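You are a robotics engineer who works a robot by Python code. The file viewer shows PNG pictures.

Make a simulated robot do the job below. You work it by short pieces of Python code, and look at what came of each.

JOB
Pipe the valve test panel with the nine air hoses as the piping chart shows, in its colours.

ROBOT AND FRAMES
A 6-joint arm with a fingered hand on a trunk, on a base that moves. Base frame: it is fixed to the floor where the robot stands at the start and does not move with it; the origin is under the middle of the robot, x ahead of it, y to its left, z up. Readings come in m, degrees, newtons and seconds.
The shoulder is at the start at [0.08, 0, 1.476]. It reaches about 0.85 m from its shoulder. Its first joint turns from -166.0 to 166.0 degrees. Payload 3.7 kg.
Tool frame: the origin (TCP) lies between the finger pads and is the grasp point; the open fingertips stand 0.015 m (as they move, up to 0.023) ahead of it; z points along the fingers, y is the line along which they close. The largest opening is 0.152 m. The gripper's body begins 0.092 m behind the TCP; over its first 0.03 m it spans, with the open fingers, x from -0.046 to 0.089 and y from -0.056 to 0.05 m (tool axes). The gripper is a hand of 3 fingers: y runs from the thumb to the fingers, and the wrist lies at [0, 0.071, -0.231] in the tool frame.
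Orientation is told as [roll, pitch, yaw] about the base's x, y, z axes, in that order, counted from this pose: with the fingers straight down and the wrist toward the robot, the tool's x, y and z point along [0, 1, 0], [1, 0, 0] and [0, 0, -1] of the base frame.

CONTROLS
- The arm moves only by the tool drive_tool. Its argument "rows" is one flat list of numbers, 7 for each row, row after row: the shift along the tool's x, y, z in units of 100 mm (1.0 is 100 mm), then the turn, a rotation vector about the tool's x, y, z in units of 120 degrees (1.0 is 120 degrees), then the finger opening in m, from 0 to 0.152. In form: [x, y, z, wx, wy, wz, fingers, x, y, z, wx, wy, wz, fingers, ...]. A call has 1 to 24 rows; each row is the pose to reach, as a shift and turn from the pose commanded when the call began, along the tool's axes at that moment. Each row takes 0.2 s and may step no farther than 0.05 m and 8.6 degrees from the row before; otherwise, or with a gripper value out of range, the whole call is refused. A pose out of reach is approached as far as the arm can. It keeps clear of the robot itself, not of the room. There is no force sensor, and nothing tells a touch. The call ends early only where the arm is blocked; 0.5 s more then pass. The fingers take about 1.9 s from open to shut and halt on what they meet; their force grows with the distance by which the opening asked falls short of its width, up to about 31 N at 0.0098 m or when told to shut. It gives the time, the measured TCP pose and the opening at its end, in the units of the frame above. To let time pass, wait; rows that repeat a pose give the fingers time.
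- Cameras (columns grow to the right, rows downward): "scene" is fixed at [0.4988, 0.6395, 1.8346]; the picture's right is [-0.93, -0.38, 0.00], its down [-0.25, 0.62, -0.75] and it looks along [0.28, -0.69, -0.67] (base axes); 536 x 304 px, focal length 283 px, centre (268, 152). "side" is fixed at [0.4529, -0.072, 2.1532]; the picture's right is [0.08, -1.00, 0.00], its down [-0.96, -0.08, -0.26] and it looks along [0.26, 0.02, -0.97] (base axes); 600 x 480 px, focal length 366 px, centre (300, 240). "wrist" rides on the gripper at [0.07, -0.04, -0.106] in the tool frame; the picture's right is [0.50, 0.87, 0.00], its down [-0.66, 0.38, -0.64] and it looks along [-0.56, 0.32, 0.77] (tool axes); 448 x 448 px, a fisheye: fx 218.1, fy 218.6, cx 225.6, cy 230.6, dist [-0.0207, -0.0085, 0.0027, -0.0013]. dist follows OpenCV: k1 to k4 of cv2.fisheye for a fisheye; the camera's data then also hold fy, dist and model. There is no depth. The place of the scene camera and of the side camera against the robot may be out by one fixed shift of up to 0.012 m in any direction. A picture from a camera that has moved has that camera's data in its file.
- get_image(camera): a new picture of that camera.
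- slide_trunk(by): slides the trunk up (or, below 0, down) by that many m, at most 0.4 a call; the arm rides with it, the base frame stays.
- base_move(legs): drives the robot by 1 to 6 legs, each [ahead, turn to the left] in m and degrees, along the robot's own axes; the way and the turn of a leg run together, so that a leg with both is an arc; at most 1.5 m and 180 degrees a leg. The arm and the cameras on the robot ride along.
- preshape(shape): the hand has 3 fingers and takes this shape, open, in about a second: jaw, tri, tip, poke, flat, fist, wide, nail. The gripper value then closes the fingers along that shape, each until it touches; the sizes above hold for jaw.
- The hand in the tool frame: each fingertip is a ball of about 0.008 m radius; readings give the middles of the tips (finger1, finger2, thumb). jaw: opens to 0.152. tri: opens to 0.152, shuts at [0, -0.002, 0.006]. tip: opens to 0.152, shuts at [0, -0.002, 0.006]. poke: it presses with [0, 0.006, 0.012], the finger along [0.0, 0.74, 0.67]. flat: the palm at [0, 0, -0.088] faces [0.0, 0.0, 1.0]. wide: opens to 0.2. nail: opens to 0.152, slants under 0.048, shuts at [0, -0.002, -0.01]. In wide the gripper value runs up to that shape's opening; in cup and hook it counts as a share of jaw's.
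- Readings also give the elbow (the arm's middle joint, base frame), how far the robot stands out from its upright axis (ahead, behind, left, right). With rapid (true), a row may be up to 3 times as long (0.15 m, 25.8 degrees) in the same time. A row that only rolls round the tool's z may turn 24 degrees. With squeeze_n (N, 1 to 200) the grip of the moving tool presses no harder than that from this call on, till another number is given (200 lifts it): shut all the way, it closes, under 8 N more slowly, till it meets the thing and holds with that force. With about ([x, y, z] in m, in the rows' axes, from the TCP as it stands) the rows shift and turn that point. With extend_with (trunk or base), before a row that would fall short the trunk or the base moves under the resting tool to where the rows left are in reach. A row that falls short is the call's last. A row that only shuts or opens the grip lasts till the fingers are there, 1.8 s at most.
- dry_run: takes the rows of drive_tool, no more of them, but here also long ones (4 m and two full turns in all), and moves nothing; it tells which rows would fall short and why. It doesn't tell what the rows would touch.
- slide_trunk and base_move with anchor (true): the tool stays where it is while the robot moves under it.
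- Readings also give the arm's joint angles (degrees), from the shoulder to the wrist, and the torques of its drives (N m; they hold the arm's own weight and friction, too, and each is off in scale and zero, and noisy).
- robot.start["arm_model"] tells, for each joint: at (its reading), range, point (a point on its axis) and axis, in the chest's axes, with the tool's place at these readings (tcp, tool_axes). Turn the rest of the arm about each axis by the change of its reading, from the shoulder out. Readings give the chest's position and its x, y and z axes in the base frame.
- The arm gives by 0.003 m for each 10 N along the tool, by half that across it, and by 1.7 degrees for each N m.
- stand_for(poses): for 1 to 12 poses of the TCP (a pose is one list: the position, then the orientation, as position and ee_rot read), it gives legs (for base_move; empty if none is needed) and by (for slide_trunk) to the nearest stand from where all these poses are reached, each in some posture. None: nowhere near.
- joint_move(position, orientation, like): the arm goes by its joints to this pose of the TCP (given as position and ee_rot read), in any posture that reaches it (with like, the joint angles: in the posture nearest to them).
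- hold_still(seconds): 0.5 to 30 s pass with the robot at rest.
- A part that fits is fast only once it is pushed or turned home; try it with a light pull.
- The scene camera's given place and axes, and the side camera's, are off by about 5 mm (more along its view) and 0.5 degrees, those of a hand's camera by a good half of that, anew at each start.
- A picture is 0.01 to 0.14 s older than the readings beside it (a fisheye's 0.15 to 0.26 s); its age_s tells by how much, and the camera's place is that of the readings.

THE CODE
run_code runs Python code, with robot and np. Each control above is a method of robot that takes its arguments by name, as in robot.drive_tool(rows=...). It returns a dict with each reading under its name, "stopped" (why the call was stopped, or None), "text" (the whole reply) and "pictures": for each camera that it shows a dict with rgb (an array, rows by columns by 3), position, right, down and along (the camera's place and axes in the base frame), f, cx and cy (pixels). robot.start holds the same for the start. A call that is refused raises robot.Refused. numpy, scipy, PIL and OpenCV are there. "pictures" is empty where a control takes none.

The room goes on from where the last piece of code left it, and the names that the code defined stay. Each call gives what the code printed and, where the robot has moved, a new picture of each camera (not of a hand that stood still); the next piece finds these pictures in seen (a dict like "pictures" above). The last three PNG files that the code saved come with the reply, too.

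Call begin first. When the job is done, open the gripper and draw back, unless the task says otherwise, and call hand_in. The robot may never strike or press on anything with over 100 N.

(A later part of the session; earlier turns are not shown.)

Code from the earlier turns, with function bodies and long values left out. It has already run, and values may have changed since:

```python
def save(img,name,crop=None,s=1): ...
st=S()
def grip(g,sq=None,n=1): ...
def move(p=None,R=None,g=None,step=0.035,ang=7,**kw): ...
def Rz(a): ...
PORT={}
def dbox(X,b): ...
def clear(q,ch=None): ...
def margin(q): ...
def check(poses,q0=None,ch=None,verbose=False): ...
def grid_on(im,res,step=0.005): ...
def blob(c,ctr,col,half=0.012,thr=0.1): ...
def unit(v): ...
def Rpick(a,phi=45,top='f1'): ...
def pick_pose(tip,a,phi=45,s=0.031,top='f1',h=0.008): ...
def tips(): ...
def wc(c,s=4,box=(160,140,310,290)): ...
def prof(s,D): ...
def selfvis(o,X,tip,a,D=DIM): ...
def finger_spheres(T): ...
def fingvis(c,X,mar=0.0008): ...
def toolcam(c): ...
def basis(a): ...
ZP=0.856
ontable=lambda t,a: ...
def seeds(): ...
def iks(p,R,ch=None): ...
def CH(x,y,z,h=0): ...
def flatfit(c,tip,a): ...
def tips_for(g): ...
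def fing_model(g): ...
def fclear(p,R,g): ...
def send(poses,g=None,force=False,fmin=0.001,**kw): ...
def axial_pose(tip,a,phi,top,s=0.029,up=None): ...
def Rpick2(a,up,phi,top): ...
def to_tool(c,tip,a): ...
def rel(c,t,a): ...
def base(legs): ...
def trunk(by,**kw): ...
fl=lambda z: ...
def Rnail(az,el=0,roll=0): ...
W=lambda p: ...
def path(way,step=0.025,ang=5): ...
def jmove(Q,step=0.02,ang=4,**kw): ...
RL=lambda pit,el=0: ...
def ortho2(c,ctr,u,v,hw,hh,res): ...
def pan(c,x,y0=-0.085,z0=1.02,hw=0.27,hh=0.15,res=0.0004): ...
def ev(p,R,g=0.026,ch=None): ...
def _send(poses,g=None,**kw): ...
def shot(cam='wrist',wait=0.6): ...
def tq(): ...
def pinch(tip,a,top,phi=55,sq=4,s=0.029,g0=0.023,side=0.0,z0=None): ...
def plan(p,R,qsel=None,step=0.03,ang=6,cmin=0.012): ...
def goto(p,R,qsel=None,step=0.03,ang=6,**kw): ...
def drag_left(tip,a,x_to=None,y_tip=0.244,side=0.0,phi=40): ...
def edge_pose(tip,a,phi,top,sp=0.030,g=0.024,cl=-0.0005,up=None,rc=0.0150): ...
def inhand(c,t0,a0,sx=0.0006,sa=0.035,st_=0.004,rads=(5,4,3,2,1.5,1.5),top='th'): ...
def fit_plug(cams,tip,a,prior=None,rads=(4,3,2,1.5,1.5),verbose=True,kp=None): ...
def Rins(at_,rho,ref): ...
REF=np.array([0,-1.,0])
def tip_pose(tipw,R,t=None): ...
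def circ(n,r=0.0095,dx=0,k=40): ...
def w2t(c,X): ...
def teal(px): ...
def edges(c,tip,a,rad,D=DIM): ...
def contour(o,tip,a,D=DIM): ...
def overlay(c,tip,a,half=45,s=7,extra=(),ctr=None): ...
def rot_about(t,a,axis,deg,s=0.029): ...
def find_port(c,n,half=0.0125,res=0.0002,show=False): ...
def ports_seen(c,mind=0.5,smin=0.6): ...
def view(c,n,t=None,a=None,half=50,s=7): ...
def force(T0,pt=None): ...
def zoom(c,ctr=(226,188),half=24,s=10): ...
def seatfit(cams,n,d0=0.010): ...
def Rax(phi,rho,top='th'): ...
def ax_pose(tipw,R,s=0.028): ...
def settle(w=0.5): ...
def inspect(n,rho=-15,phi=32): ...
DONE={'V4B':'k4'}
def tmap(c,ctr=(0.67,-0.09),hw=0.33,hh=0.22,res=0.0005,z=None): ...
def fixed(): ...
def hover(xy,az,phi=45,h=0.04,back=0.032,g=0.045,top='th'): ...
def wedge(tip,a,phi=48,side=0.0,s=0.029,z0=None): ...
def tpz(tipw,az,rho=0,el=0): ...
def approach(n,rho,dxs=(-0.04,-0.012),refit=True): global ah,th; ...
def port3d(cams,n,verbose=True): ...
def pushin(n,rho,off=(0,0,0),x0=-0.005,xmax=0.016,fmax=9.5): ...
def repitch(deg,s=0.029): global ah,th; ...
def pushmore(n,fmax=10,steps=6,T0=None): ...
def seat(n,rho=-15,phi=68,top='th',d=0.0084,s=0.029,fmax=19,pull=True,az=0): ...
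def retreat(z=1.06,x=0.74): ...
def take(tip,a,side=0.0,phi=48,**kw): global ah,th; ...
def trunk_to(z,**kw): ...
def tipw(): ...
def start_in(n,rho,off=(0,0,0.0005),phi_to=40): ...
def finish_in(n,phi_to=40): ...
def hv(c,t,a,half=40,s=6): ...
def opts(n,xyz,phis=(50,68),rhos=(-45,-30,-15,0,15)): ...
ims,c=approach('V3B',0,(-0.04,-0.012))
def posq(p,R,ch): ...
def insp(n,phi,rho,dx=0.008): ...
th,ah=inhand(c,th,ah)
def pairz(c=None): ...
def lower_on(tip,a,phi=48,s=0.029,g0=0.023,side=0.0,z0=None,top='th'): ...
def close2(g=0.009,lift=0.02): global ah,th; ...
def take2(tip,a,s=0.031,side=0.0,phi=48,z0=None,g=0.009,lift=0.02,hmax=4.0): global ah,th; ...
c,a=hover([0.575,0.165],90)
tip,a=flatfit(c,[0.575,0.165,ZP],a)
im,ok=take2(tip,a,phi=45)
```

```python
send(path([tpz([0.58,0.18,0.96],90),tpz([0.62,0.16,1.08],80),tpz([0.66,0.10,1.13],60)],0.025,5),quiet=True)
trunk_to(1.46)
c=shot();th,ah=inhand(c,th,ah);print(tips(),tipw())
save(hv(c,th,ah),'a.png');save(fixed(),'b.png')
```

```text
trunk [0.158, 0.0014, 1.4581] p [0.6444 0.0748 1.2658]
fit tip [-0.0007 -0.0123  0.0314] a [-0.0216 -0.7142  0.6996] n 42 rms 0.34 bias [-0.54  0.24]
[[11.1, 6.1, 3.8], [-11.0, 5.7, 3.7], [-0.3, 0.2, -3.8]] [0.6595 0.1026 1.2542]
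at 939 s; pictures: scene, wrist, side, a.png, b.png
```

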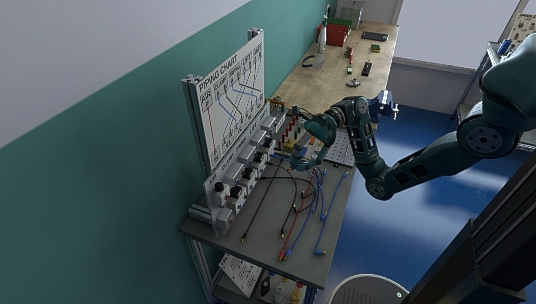

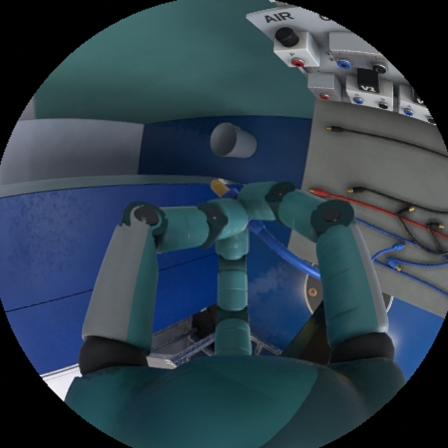

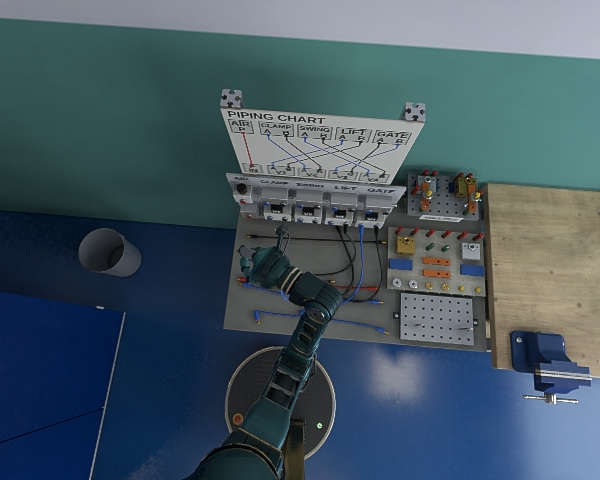

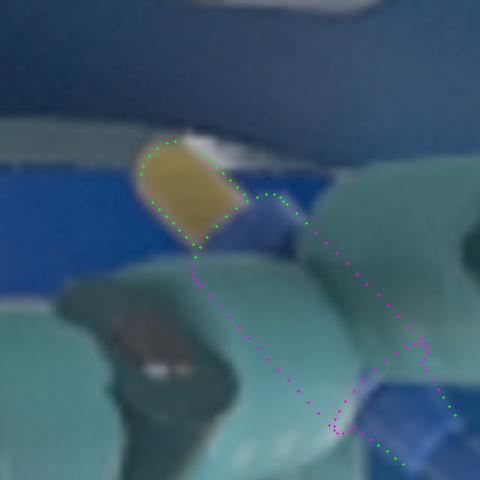

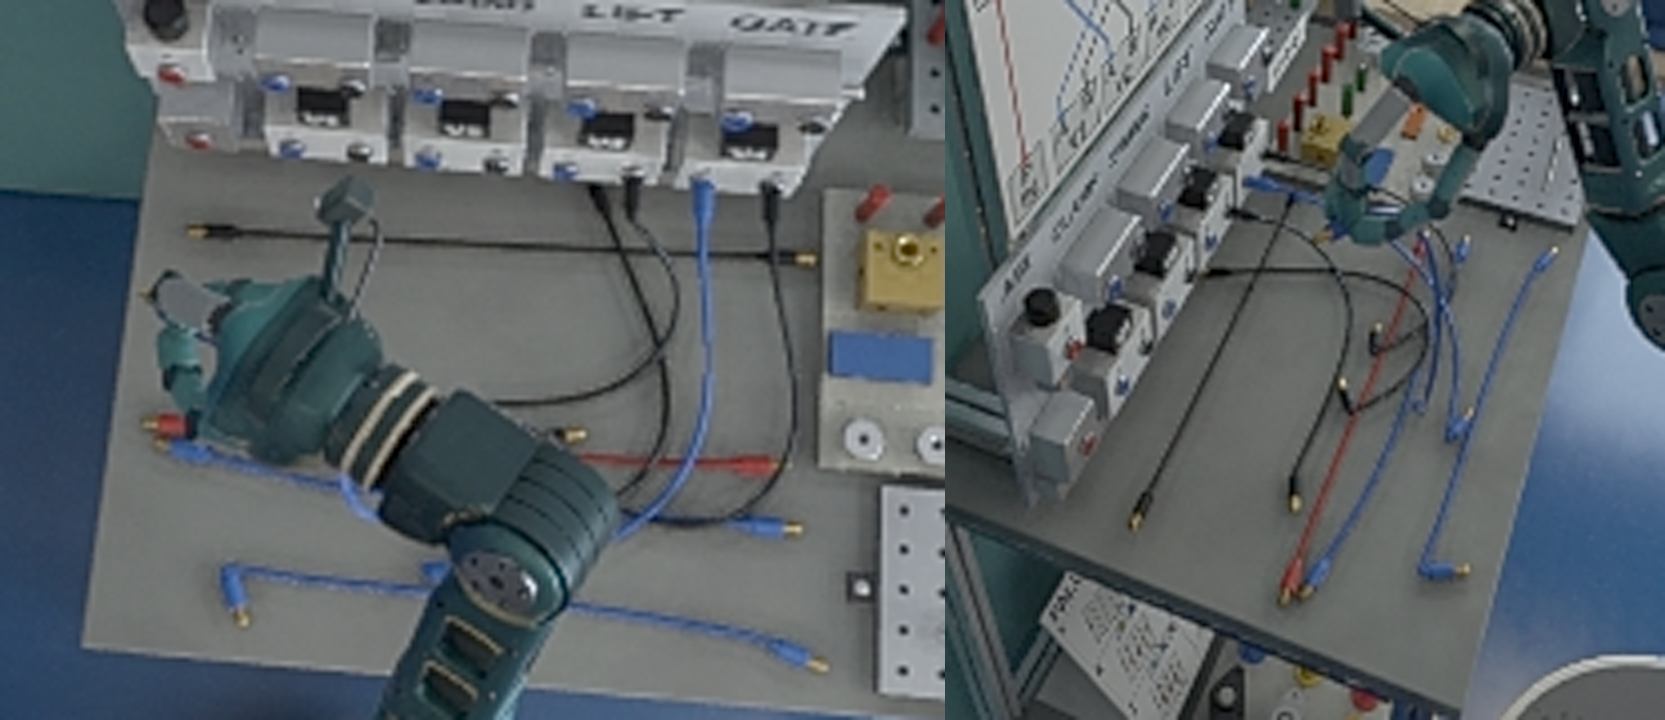

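```python
z=tipw()[2]
send(path([tpz([0.71,0.08,z+0.01],40,-5),tpz([0.74,0.04,z-0.03],20,-10)],0.02,4),quiet=True)
trunk_to(1.34)
send(path([tpz([0.77,-0.08,1.05],8,-10),tpz([0.785,-0.14,0.97],0,-10)],0.02,4),quiet=True)
c=shot(wait=0.3);th,ah=inhand(c,th,ah)
ims,c=approach('V3A',-10,(-0.04,-0.012));print(rel(c,th,ah))
save(np.hstack(ims),'a.png');save(fixed(),'b.png')
```

```text
trunk [0.1584, 0.0007, 1.3401] p [0.7102 0.0326 1.1283]
Traceback (most recent call last):
  File "code122", line 5, in <module>
    c=shot(wait=0.3);th,ah=inhand(c,th,ah)
  File "code61", line 10, in shot
    c=_shot(cam,wait)
  File "code12", line 3, in shot
    if wait: upd(robot.hold_still(seconds=wait))
                 ~~~~~~~~~~~~~~~~^^^^^^^^^^^^^^
Refused: 0.3 is not a number from 0.5 to 30
at 948 s; pictures: scene, wrist, side
```

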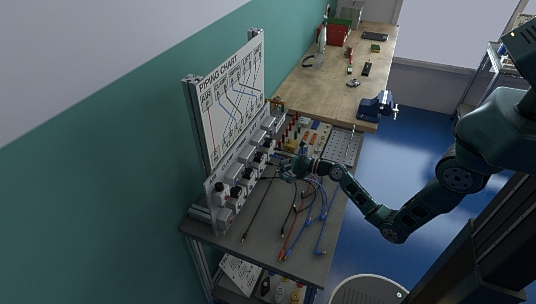

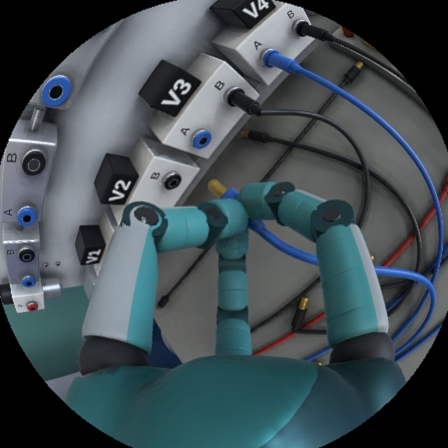

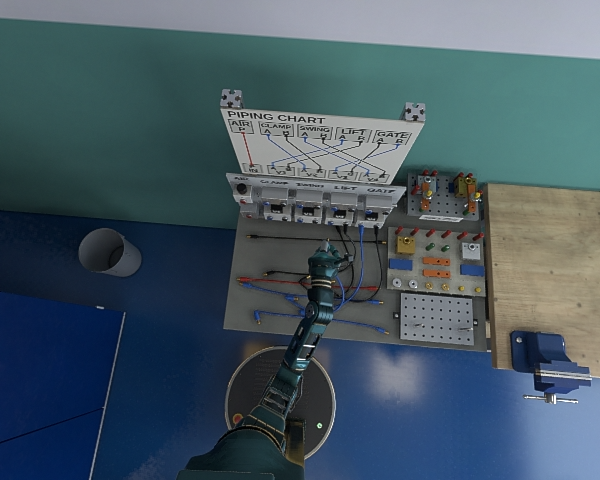

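```python
c=shot(wait=0);th,ah=inhand(c,*rot_about(th,ah,[1,0,0],5))
ims,c=approach('V3A',-12,(-0.04,-0.012));print(rel(c,th,ah))
save(np.hstack(ims),'a.png')
```

```text
fit tip [-0.0002 -0.0151  0.0279] a [-0.0131 -0.8031  0.5957] n 52 rms 0.22 bias [-0.17 -0.13]
fit tip [-0.0007 -0.0151  0.0282] a [-0.0214 -0.7993  0.6006] n 38 rms 0.17 bias [-0.28  0.14]
-0.04 tip-port [-39.6  -0.2  -1.3] axis [ 1.     0.006 -0.009] port (array([ 0.    ,  0.0004, -0.0016]), 0.8826512098312378, 0.9487691521644592)
fit tip [-0.0004 -0.0153  0.0279] a [-0.0157 -0.803   0.5958] n 35 rms 0.18 bias [-0.09  0.14]
-0.012 tip-port [-11.8  -0.2  -0.4] axis [ 1.    -0.001  0.006] port (array([ 0.    , -0.0002, -0.    ]), 0.8812023401260376, 0.9820359349250793)
q [ 16.6  17.2   0.   95.9  19.6 -37.5 147.7] [[11.1, 6.1, 3.8], [-11.0, 5.7, 3.7], [0.5, 0.1, -2.9]]
[(np.float64(31.7), np.float64(12.9), [11.0, -4.1, -5.2]), (np.float64(31.1), np.float64(13.0), [-11.1, -4.0, -5.7]), (np.float64(30.7), np.float64(15.6), [0.5, -9.3, -12.5])]
at 955 s; pictures: scene, wrist, side, a.png
```

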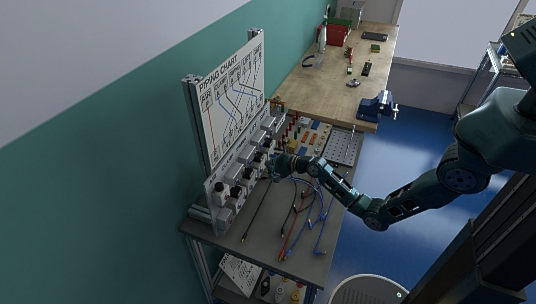

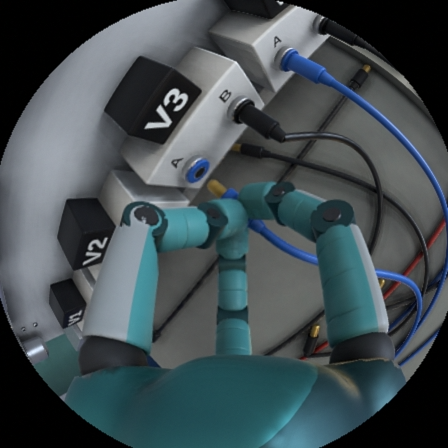

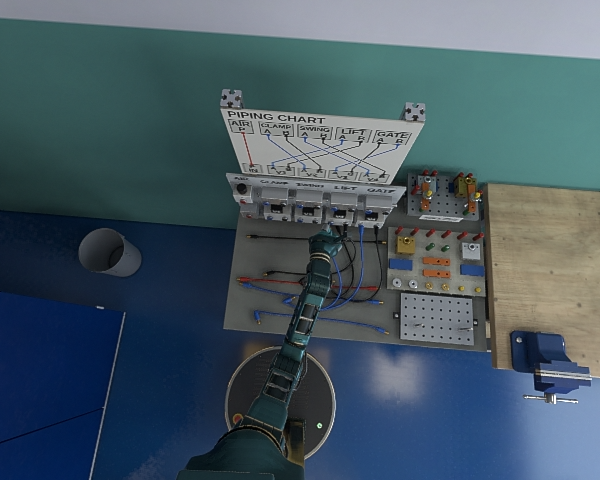

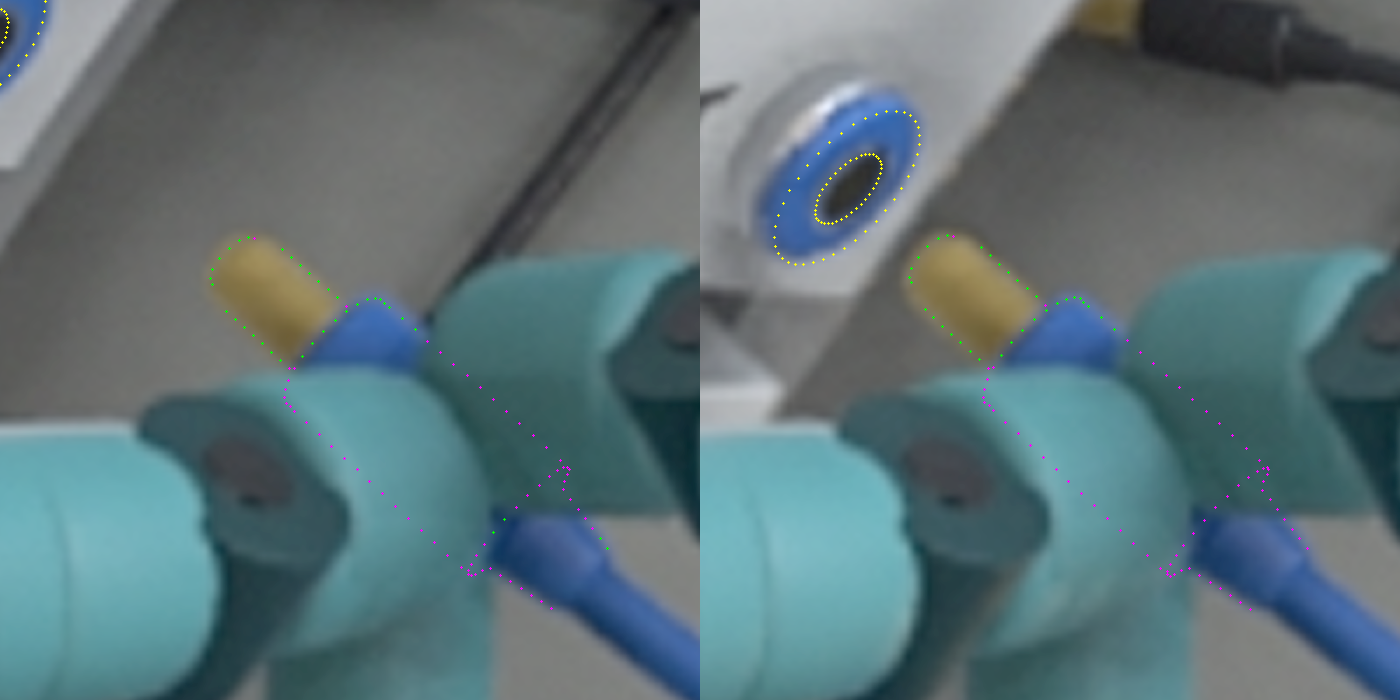

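```python
def home(n,rho,off=(0,0,0.0005),phi_min=34,fmax=17):
    Ri=Rins(ah,rho,REF);p=tip_pose(PORT[n]+off,Ri);st.alpha=0.3
    ck=check([(p+[0.004,0,0],Ri)]);assert ck['clear'][0]>0.002 and ck['margin']>1,ck
    for k in range(2): move(p+[-0.005,0,0],Ri,quiet=True,force=True)
    settle();st.alpha=0;c0=shot(wait=0);T0=tq();ims=[view(c0,n,half=36,s=6)];log=[];dx=-0.005;blocked=False;rp=False
    while dx<0.029:
        d=0.003 if dx<-0.004 else 0.002;dx+=d
        move(st.cp+[d,0,0],quiet=True,force=True);settle();F=force(T0);x=(st.p+st.R@th-PORT[n])[0];log.append((round(dx*1000),float(round(x*1000,1)),F.round(1).tolist()))
        if x<0.0012 and -F[0]>6: blocked=True;break
        if dx>0.0035 and not rp:
            rp=True;phi=np.degrees(np.arcsin(ah[2]));ims.append(view(shot(wait=0),n,half=36,s=6))
            if phi<phi_min:
                Fb=F;repitch(phi_min+5-phi);settle();T0=tq();log.append('repitch')
        if -F[0]>fmax or (x>0.0125 and -F[0]>14) or x>0.0175: break
    print(log,tips());ims.append(view(shot(wait=0),n,half=36,s=6))
    if blocked:
        move(st.cp+[-0.012,0,0],quiet=True,force=True);st.alpha=0.3;print('BLOCKED');return np.hstack(ims),False
    move(st.cp+[min(0,F[0]*0.00055),0,0],quiet=True,force=True);grip(0.035,n=4);settle();st.alpha=0.3
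    return np.hstack(ims),True
def verify(n,rho=0,phi=32):
    im,c=inspect(n,rho,phi);t,a_=seatfit([c],n,0.012);print(n,'depth',((t-PORT[n])*1000).round(1));return np.hstack([im,overlay(c,t,a_,half=36,s=6)])
im,ok=home('V3A',-12);save(im,'a.png')
if ok: save(verify('V3A',-12),'b.png')
```

```text
[(-2, -2.8, [0.1, 0.0, 0.1]), (0, 0.4, [-0.0, 0.1, 0.1]), (2, 0.9, [-1.3, 0.1, -2.4]), (4, 5.0, [-3.2, 0.4, -2.2]), (6, 4.0, [-5.5, 0.2, -2.1]), (8, 6.1, [-3.1, -0.0, -2.7]), (10, 6.1, [-6.4, 0.3, -2.6]), (12, 8.8, [-8.2, 0.4, -2.1]), (14, 8.8, [-11.5, 0.5, -2.2]), (16, 9.9, [-13.1, 0.6, -1.9]), (18, 12.0, [-10.5, 0.4, -1.3]), (20, 14.2, [-11.4, 1.1, -1.8]), (22, 16.1, [-15.4, 1.5, -1.7])] [[9.6, 6.5, 4.8], [-11.0, 5.7, 3.7], [0.6, 0.6, -2.8]]
fit tip [ 0.8615 -0.1462  0.9454] a [ 0.9992 -0.009   0.0383] n 78 rms 0.28 bias [0.   0.23]
V3A depth [12.9 -0.4  0.2]
at 981 s; pictures: scene, wrist, side, a.png, b.png
```

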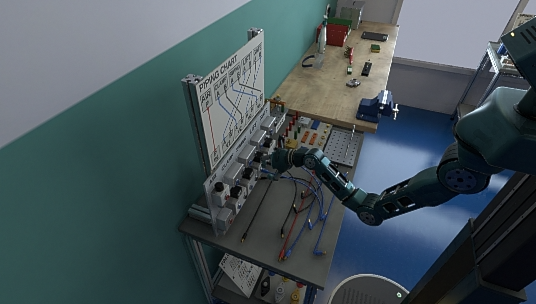

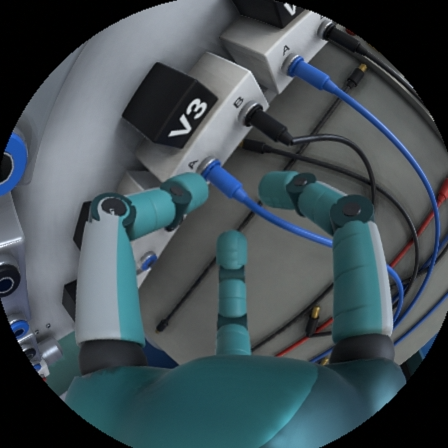

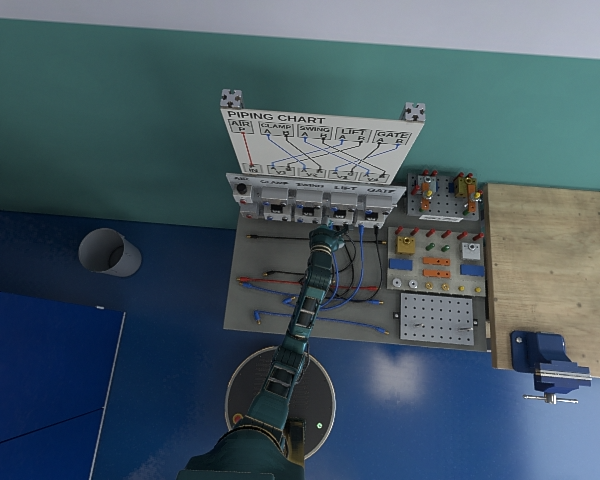

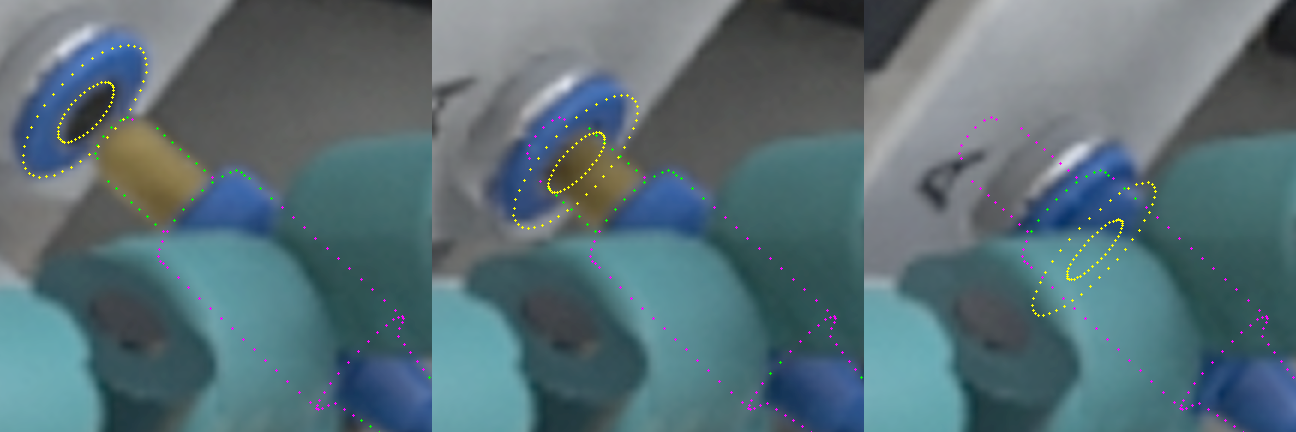

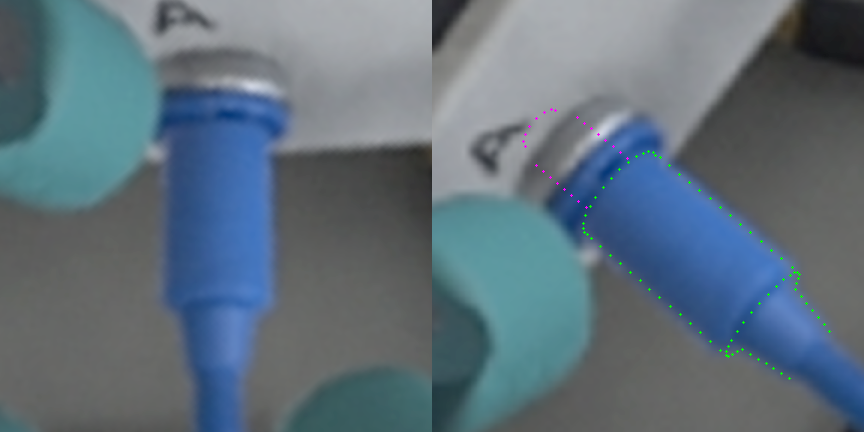

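```python
DONE['V3A']='b2'
retreat(1.08)
def survey(p=(0.62,-0.06,1.10),az=0):
    # camera looking nearly straight down, fingers toward the panel side
    R=Rz(az)@Rax(15,0);st.alpha=0.3
    if st.g<0.1: grip(0.11,n=5)
    goto(np.array(p),R,quiet=True);c=shot();return c
for p in ((0.66,-0.02,1.12),):
    R=Rz(20)@Rax(25,0);print(ev(np.array(p),R))
grip(0.11,n=5);goto(np.array(p),R,quiet=True);c=shot()
save(tmap(c,(0.68,-0.09),0.30,0.22,0.0005),'a.png');save(fixed(),'b.png')
```

```text
[]
Traceback (most recent call last):
  File "code125", line 10, in <module>
    grip(0.11,n=5);goto(np.array(p),R,quiet=True);c=shot()
                   ~~~~^^^^^^^^^^^^^^^^^^^^^^^^^^
  File "code63", line 18, in goto
    def goto(p,R,qsel=None,step=0.03,ang=6,**kw): return send(plan(p,R,qsel,step,ang),**kw)
                                                              ~~~~^^^^^^^^^^^^^^^^^^^
  File "code63", line 17, in plan
    raise RuntimeError('no path '+str(sol)+str(why[:3]))
RuntimeError: no path [][]
at 985 s; pictures: scene, wrist, side
```

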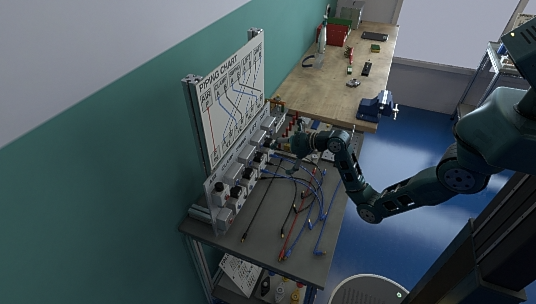

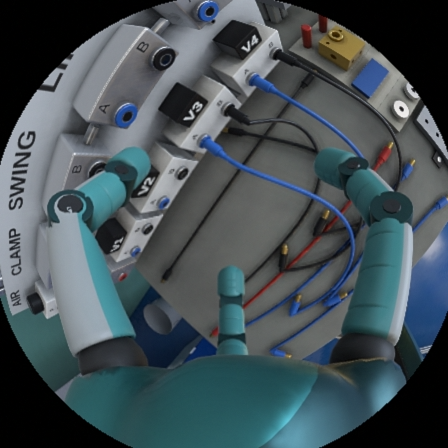

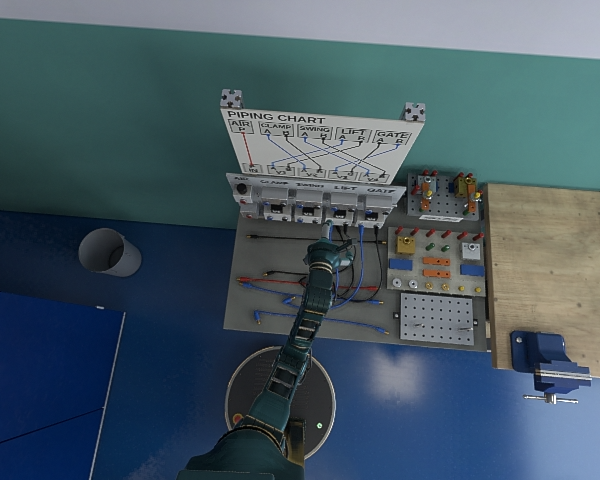

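```python
c=shot()
save(tmap(c,(0.68,-0.09),0.30,0.22,0.0005),'a.png')
move([0.73,-0.02,1.10],Rz(40)@Rax(35,0),quiet=True);c=shot();print(st.q)
save(tmap(c,(0.68,-0.09),0.30,0.22,0.0005),'b.png')
```

```text
[ 23.   28.    0.  116.4  58.9 -86.9 148.8]
at 988 s; pictures: scene, wrist, side, a.png, b.png
```

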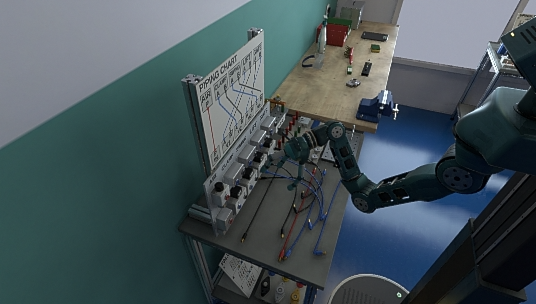

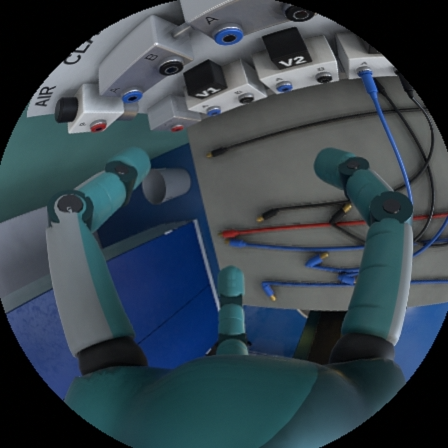

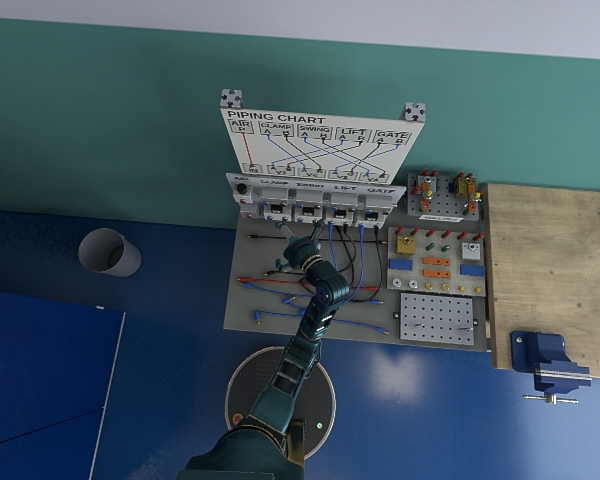

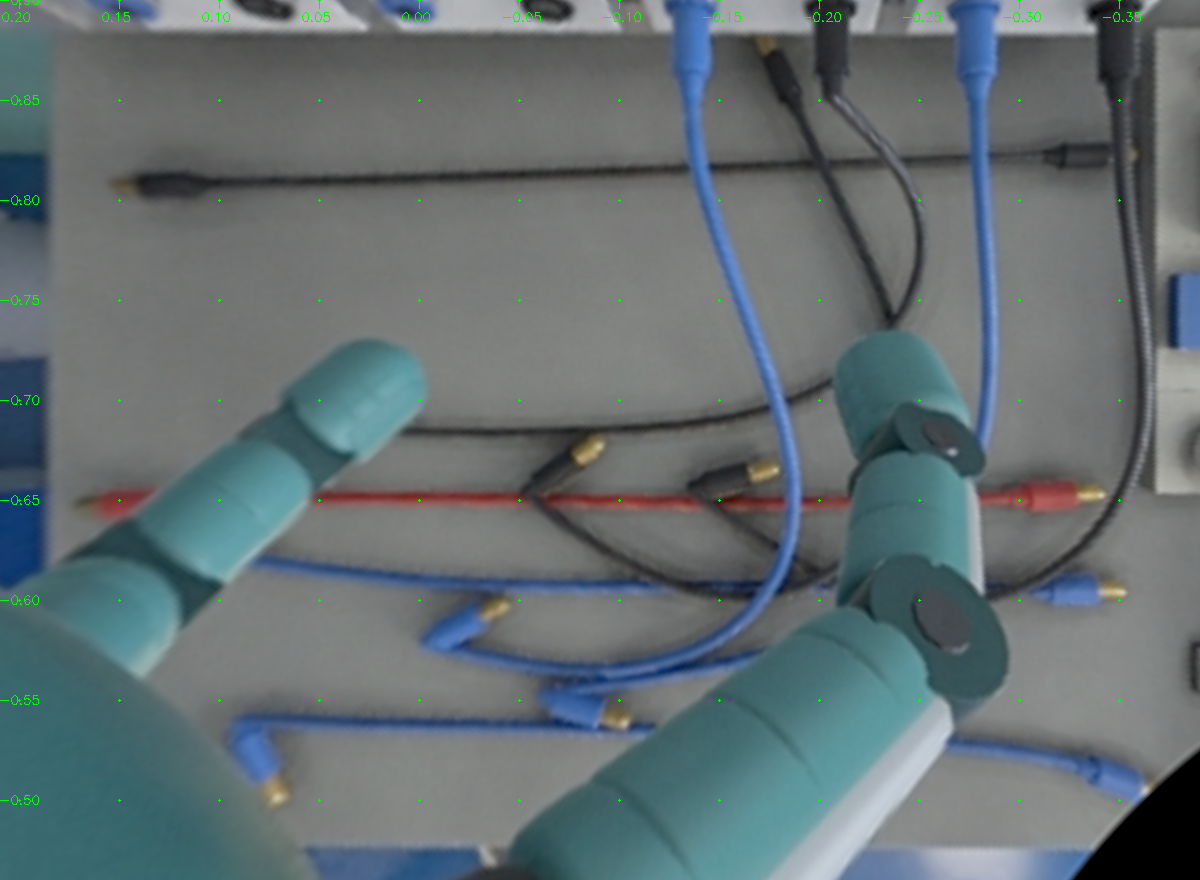

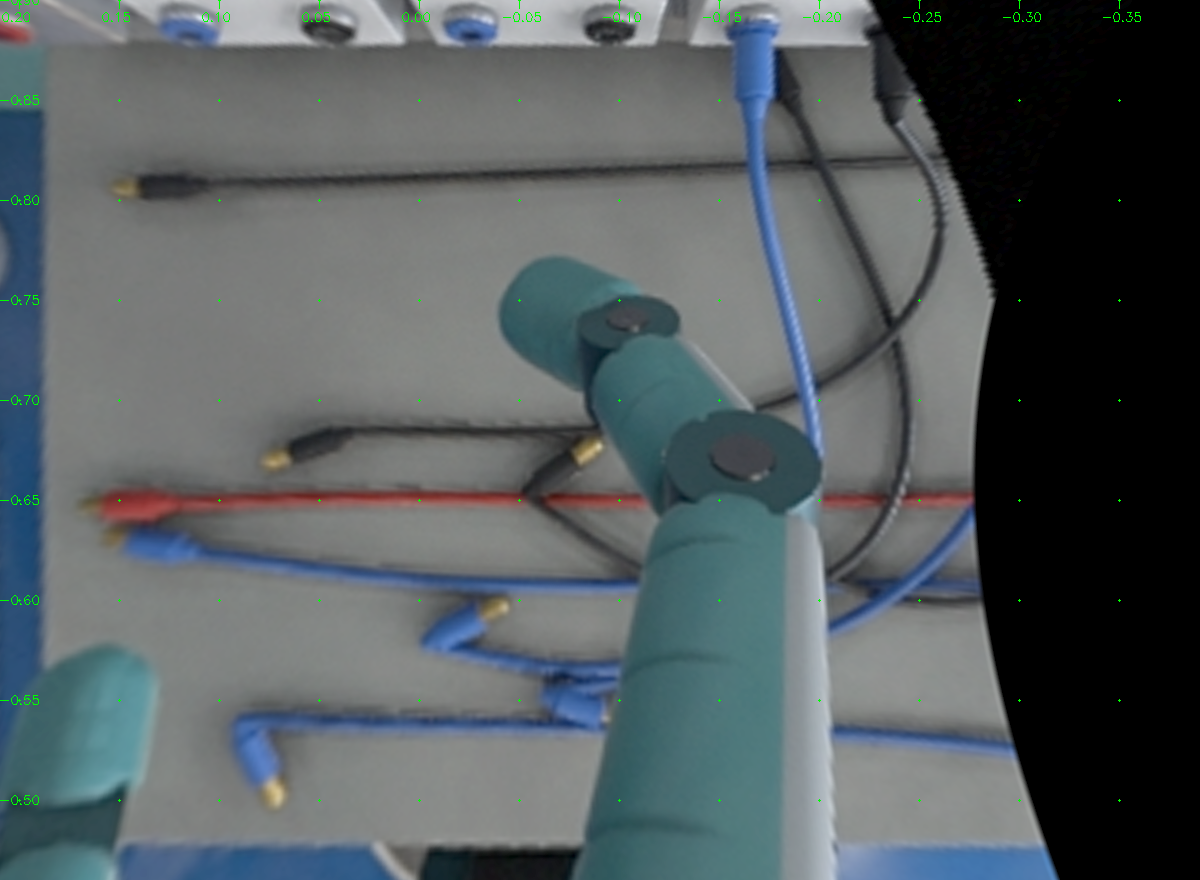

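```python
grip(0.045,n=5)
trunk_to(1.25,anchor=True)
def azv(az): return np.array([np.cos(np.radians(az)),np.sin(np.radians(az)),0])
ctr=np.array([0.807,0.152-0.028,ZP])
for az in (45,50,55,60):
    pp,R=pick_pose(ctr+azv(az)*0.03,azv(az),45,s=0.03,top='th',h=0.01);print(az,ev(pp,R),fclear(pp+[0,0,0.012],R,0.04))
c,a=hover((ctr+azv(50)*0.03)[:2],50,h=0.035)
tip,a=flatfit(c,[0.807,0.152,ZP],azv(91));save(np.hstack([overlay(c,tip,a),tmap(c,(0.80,0.12),0.07875,0.07875,0.00025)]),'a.png')
```

```text
trunk [0.1594, -0.0003, 1.2514] p [ 0.7282 -0.0196  1.0997]
45 [([4, 21, 0, 84, 71, -52, 114], 0.012, 'low'), ([4, 21, 0, 84, -109, 52, -66], 0.012, 'low')] (0.00927555736441475, 'table')
50 [([6, 24, 0, 80, 75, -58, 110], 0.005, 'low')] (0.00927555736441475, 'table')
55 [([7, 27, 0, 75, 78, -63, 106], -0.003, 'low')] (0.00927555736441475, 'table')
60 [([8, 30, 0, 69, 81, -69, 102], -0.01, 'low')] (0.00927555736441475, 'table')
q [  6.2  24.5   0.   83.7  72.6 -60.  114.3]
fit tip [0.8067 0.152  0.856 ] a [-0.0321  0.9995 -0.    ] n 68 rms 0.16 bias [-0.16 -0.2 ]
at 996 s; pictures: scene, wrist, side, a.png
```

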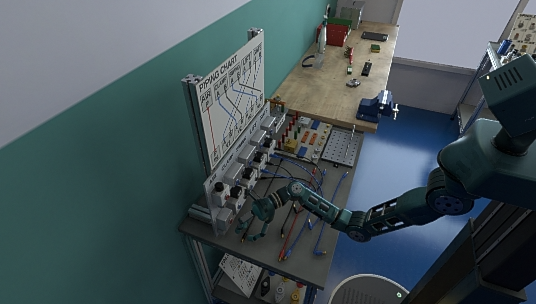

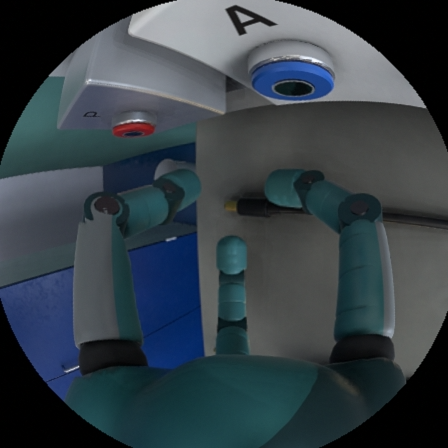

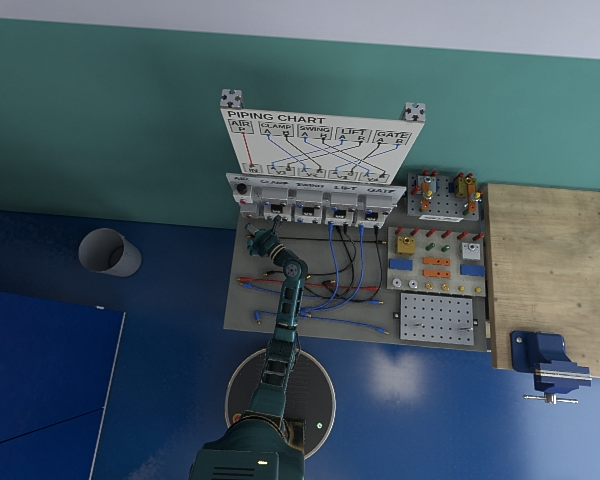

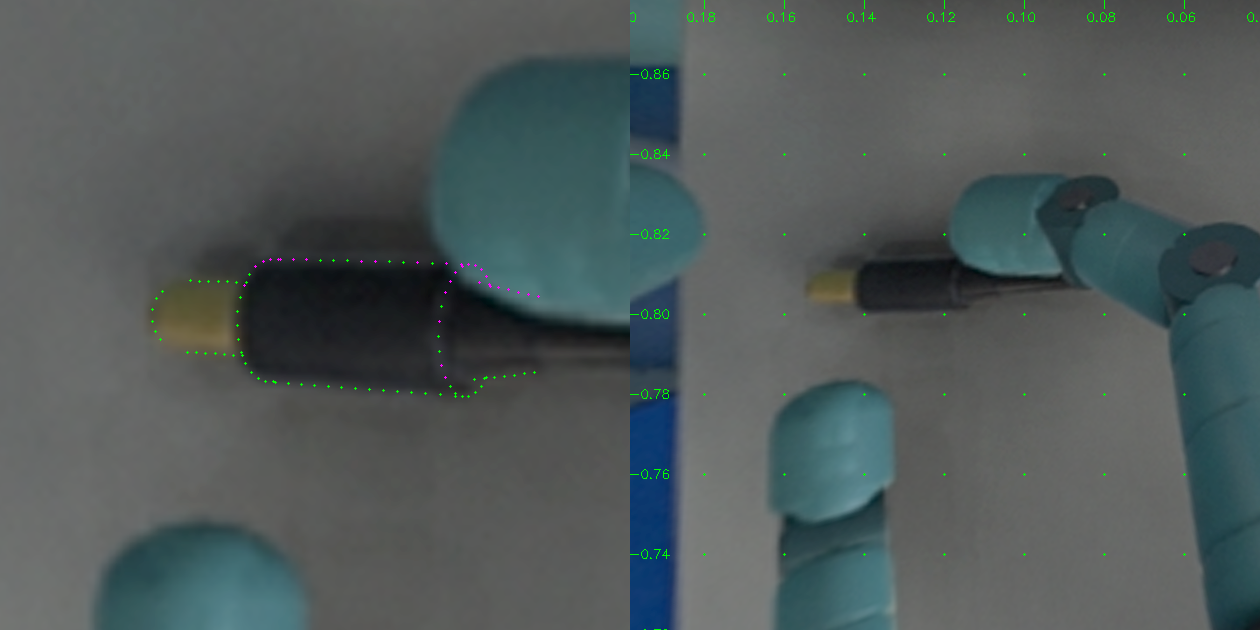

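```python
ctr=tip-a*0.022
pp,R=pick_pose(ctr+azv(46)*0.03,azv(46),45,s=0.03,top='th',h=0.01)
F=np.array(tips())/1000;zmin=(pp+F[:2]@R.T)[:,2].min();pp=pp+[0,0,0.8595-zmin]+azv(46)*0.004
print((pp+F@R.T).round(4),check([(pp,R)]))
st.alpha=0.3;move(pp+[0,0,0.02],R,quiet=True);move(pp+[0,0,0.006],R,quiet=True,force=True);move(pp,R,quiet=True,force=True);print(pairz())
move(pp+[-0.085,-0.005,0],R,step=0.008,quiet=True,force=True);move(st.cp+[0.004,0,0.035],quiet=True,force=True)
c=shot();save(tmap(c,(0.74,0.11),0.10,0.10,0.0003),'a.png')
```

```text
[[0.8268 0.111  0.8595]
 [0.7888 0.1477 0.8595]
 [0.8286 0.1529 0.8909]] {'ok': np.True_, 'margin': np.float64(57.7), 'clear': (np.float64(0.008), 'low'), 'jstep': np.float64(7.5), 'q': array([  3.1,  22.5,   0. ,  83.3,  70.6, -52.4, 114.3])}
[0.8597 0.8597]
at 1002 s; pictures: scene, wrist, side, a.png
```

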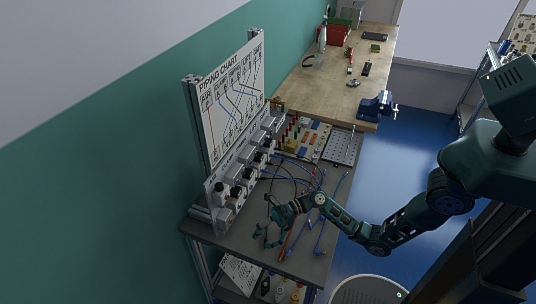

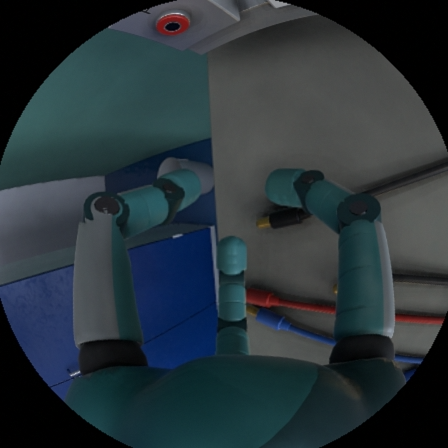

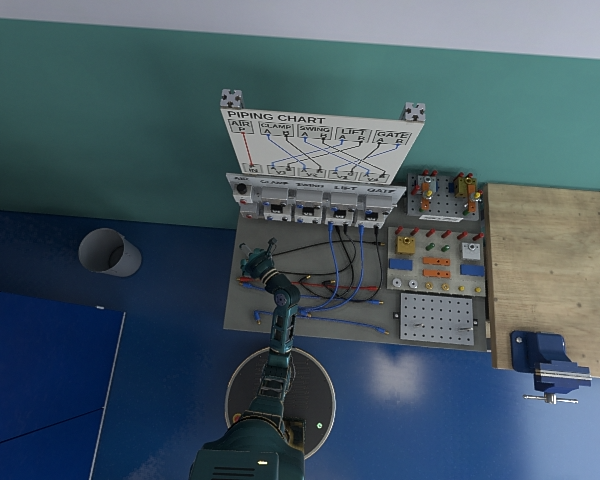

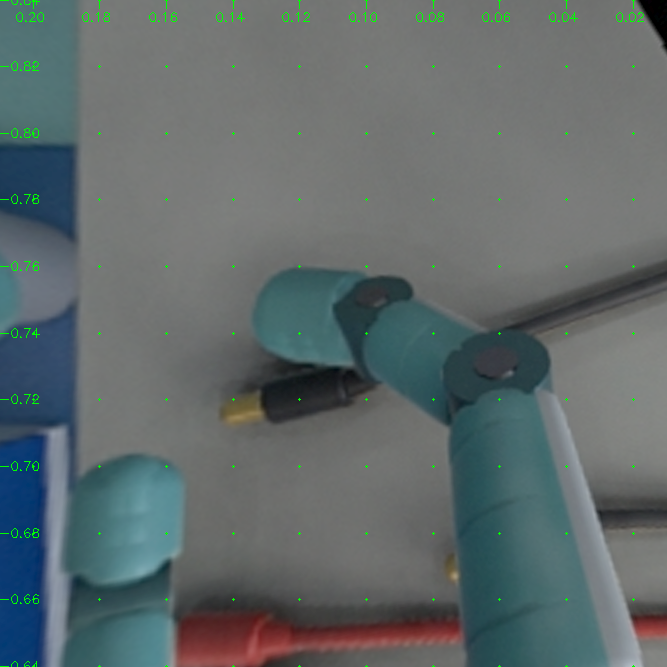

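```python
tip,a=flatfit(c,[0.716,0.143,ZP],azv(104));print(np.degrees(np.arctan2(a[1],a[0])))
for az,phi in ((104,45),(100,45),(96,45),(100,40)):
    pp,R=pick_pose(tip,azv(az),phi,s=0.031,top='th',h=0.01);print(az,phi,ev(pp,R),ev(pp,R,ch=CH(0.158,0,1.31)))
print([j['range'] for j in robot.start['arm_model']['joints']] if 'joints' in robot.start['arm_model'] else robot.start['arm_model'])
```

```text
fit tip [0.7157 0.1417 0.856 ] a [-0.2545  0.9671 -0.    ] n 63 rms 0.16 bias [-0.13 -0.06]
104.74364177172049
104 45 [([10, 55, 0, 20, 78, -112, 72], 0.028, 'cV2B'), ([10, 61, 0, 7, 76, -110, 64], 0.028, 'cV2B')] []
100 45 [([11, 46, 0, 39, 83, -110, 83], 0.032, 'cV1A')] []
96 45 [([12, 41, 0, 50, 85, -107, 89], 0.037, 'cV1A')] []
100 40 [([10, 44, 0, 48, 80, -109, 88], 0.037, 'low')] []
{'at': [42.58, 47.06, 0.0, 39.41, -28.72, -115.17, -48.26], 'range': [[-164.0, 164.0], [-66.0, 124.0], [0.0, 0.0], [2.0, 147.0], [-164.0, 164.0], [-115.0, 55.0], [-172.0, 172.0]], 'point': [[0.08, 0.0002, 0.0983], [0.08, 0.0002, 0.0001], [0.1352, -0.0505, -0.0697], [0.2815, -0.1851, -0.2067], [0.3415, -0.2402, -0.2469], [0.4723, -0.3603, -0.2578], [0.4273, -0.3604, -0.3114]], 'axis': [[0.0, -0.0001, -1.0], [-0.6766, -0.7363, 0.0001], [0.0, 0.0, 0.0], [-0.6766, -0.7363, 0.0001], [0.7349, -0.6753, -0.0614], [-0.5716, -0.6657, 0.4798], [-0.6428, -0.0002, -0.766]], 'slides': [False, False, False, False, False, False, False], 'tcp': [0.4016, -0.3604, -0.4884], 'tool_axes': [[0.0, 1.0, -0.0002], [1.0, 0.0, 0.0], [0.0, -0.0002, -1.0]]}
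at 1002 s; pictures: none, as the robot has not moved
```

```python
def lower_on(tip,a,phi=48,s=0.029,g0=0.023,side=0.0,z0=None,top='th',az=None):
    z0=ZP if z0 is None else z0
    a=unit([a[0],a[1],0]);b=a if az is None else azv(az);t_=np.array([tip[0],tip[1],z0])-a*(s+0.001)+b*(s+0.001)
    pp,R=pick_pose(t_,b,phi,s=s,top=top,h=0.010);pp=pp+side*np.cross([0,0,1],b)
    if abs(st.g-g0)>0.003: grip(g0,n=6)
    st.alpha=0.3;move(pp+[0,0,0.030],R,quiet=True,step=0.02,ang=5)
    ck=check([(pp+[0,0,0.018],R),(pp+[0,0,-0.003],R)]);assert ck['margin']>0.5 and ck['clear'][0]>0.003 and ck['q'][3]>25,ck
    move(pp+[0,0,0.017],R,quiet=True);move(pp+[0,0,0.016],R,quiet=True)
    c=shot();t1,a1=fit_plug([c],tip,a,prior=lambda t,a:[(t[2]-z0)/3e-5,a[2]/0.001],rads=(3,2,1.5));dd=(t1-a1*s)-(tip-a*s);dd[2]=0
    if np.linalg.norm(dd)<0.004: pp=pp+dd;tip,a=t1,a1
    st.alpha=0
    move(pp+[0,0,0.007],quiet=True,force=True);settle();T0=tq();d0=(st.p-st.cp)[2];log=[]
    for dz in (0.003,0.0,-0.0015,-0.003,-0.0045):
        move(pp+[0,0,dz],quiet=True,force=True);settle();F=force(T0);log.append((dz*1000,(pairz()*1000).round(1).tolist(),float(F[2].round(1))))
        if F[2]>3.5: break
    print(log)
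    c0=shot(wait=0);tw,aw=to_tool(c0,tip,a);t,a_=fit_plug([toolcam(c0)],tw,aw,prior=lambda t,a_:[(c0['pr'][2]+(c0['R']@t)[2]-z0)/7e-4,(c0['R']@a_)[2]/0.005],rads=(3,2,1.5))
    r=rel(c0,t,a_);hgt=np.mean([(c0['R']@np.array(x[2]))[2] for x in r[:2]]);print('pair above axis',round(hgt,1),'lateral',round((r[0][2][0]+r[1][2][0])/2,1),'station',r[0][0],r[1][0])
    return c0,t,a_,hgt
def take2(tip,a,s=0.031,phi=45,g=0.009,lift=0.02,hmax=4.5,**kw):
    global th,ah
    c0,th,ah,hgt=lower_on(tip,a,phi=phi,s=s,**kw);im=hv(c0,th,ah)
    if hgt>hmax: print('TOO HIGH');return im,False
    im2,ok=close2(g,lift);print('held',ok);return np.hstack([im,im2]),ok
c,_=hover(tip[:2],98,phi=42)
tip,a=flatfit(c,tip,a)
im,ok=take2(tip,a,phi=43,az=98);save(im,'a.png');save(fixed(),'b.png')
```

```text
q [  11.1   42.2    0.    54.8   84.  -109.3   94.7]
fit tip [0.7159 0.1412 0.856 ] a [-0.2547  0.967   0.    ] n 70 rms 0.17 bias [ 0.02 -0.33]
fit tip [0.7162 0.1415 0.856 ] a [-0.2568  0.9665  0.    ] n 68 rms 0.19 bias [-0.02 -0.21]
[(3.0, [861.2, 860.4], -0.4), (0.0, [859.6, 858.8], 2.4), (-1.5, [859.3, 859.6], 3.3), (-3.0, [857.9, 859.4], 6.6)]
fit tip [-0.0042 -0.0115  0.0301] a [-0.103  -0.7265  0.6794] n 55 rms 0.24 bias [-0.06 -0.22]
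pair above axis 2.8 lateral 1.0 station 34.0 30.3
0.0132 [[13.1, 8.4, 6.1], [-13.1, 7.3, 6.4], [-0.5, -13.9, 7.7]]
0.0122 [[12.2, 7.2, 4.7], [-11.4, 7.1, 5.1], [-0.2, -4.0, 0.5]]
0.0115 [[11.5, 7.0, 5.8], [-11.4, 7.1, 5.1], [0.1, -5.4, 1.5]]
fit tip [-0.0029 -0.0127  0.0315] a [-0.0794 -0.6983  0.7114] n 32 rms 0.21 bias [-0.25 -0.16]
[(33.2, [11.8, -3.5, -2.1]), (32.0, [-11.0, -2.5, -3.7]), (26.7, [0.9, -11.3, -11.0])]
held True
at 1019 s; pictures: scene, wrist, side, a.png, b.png
```

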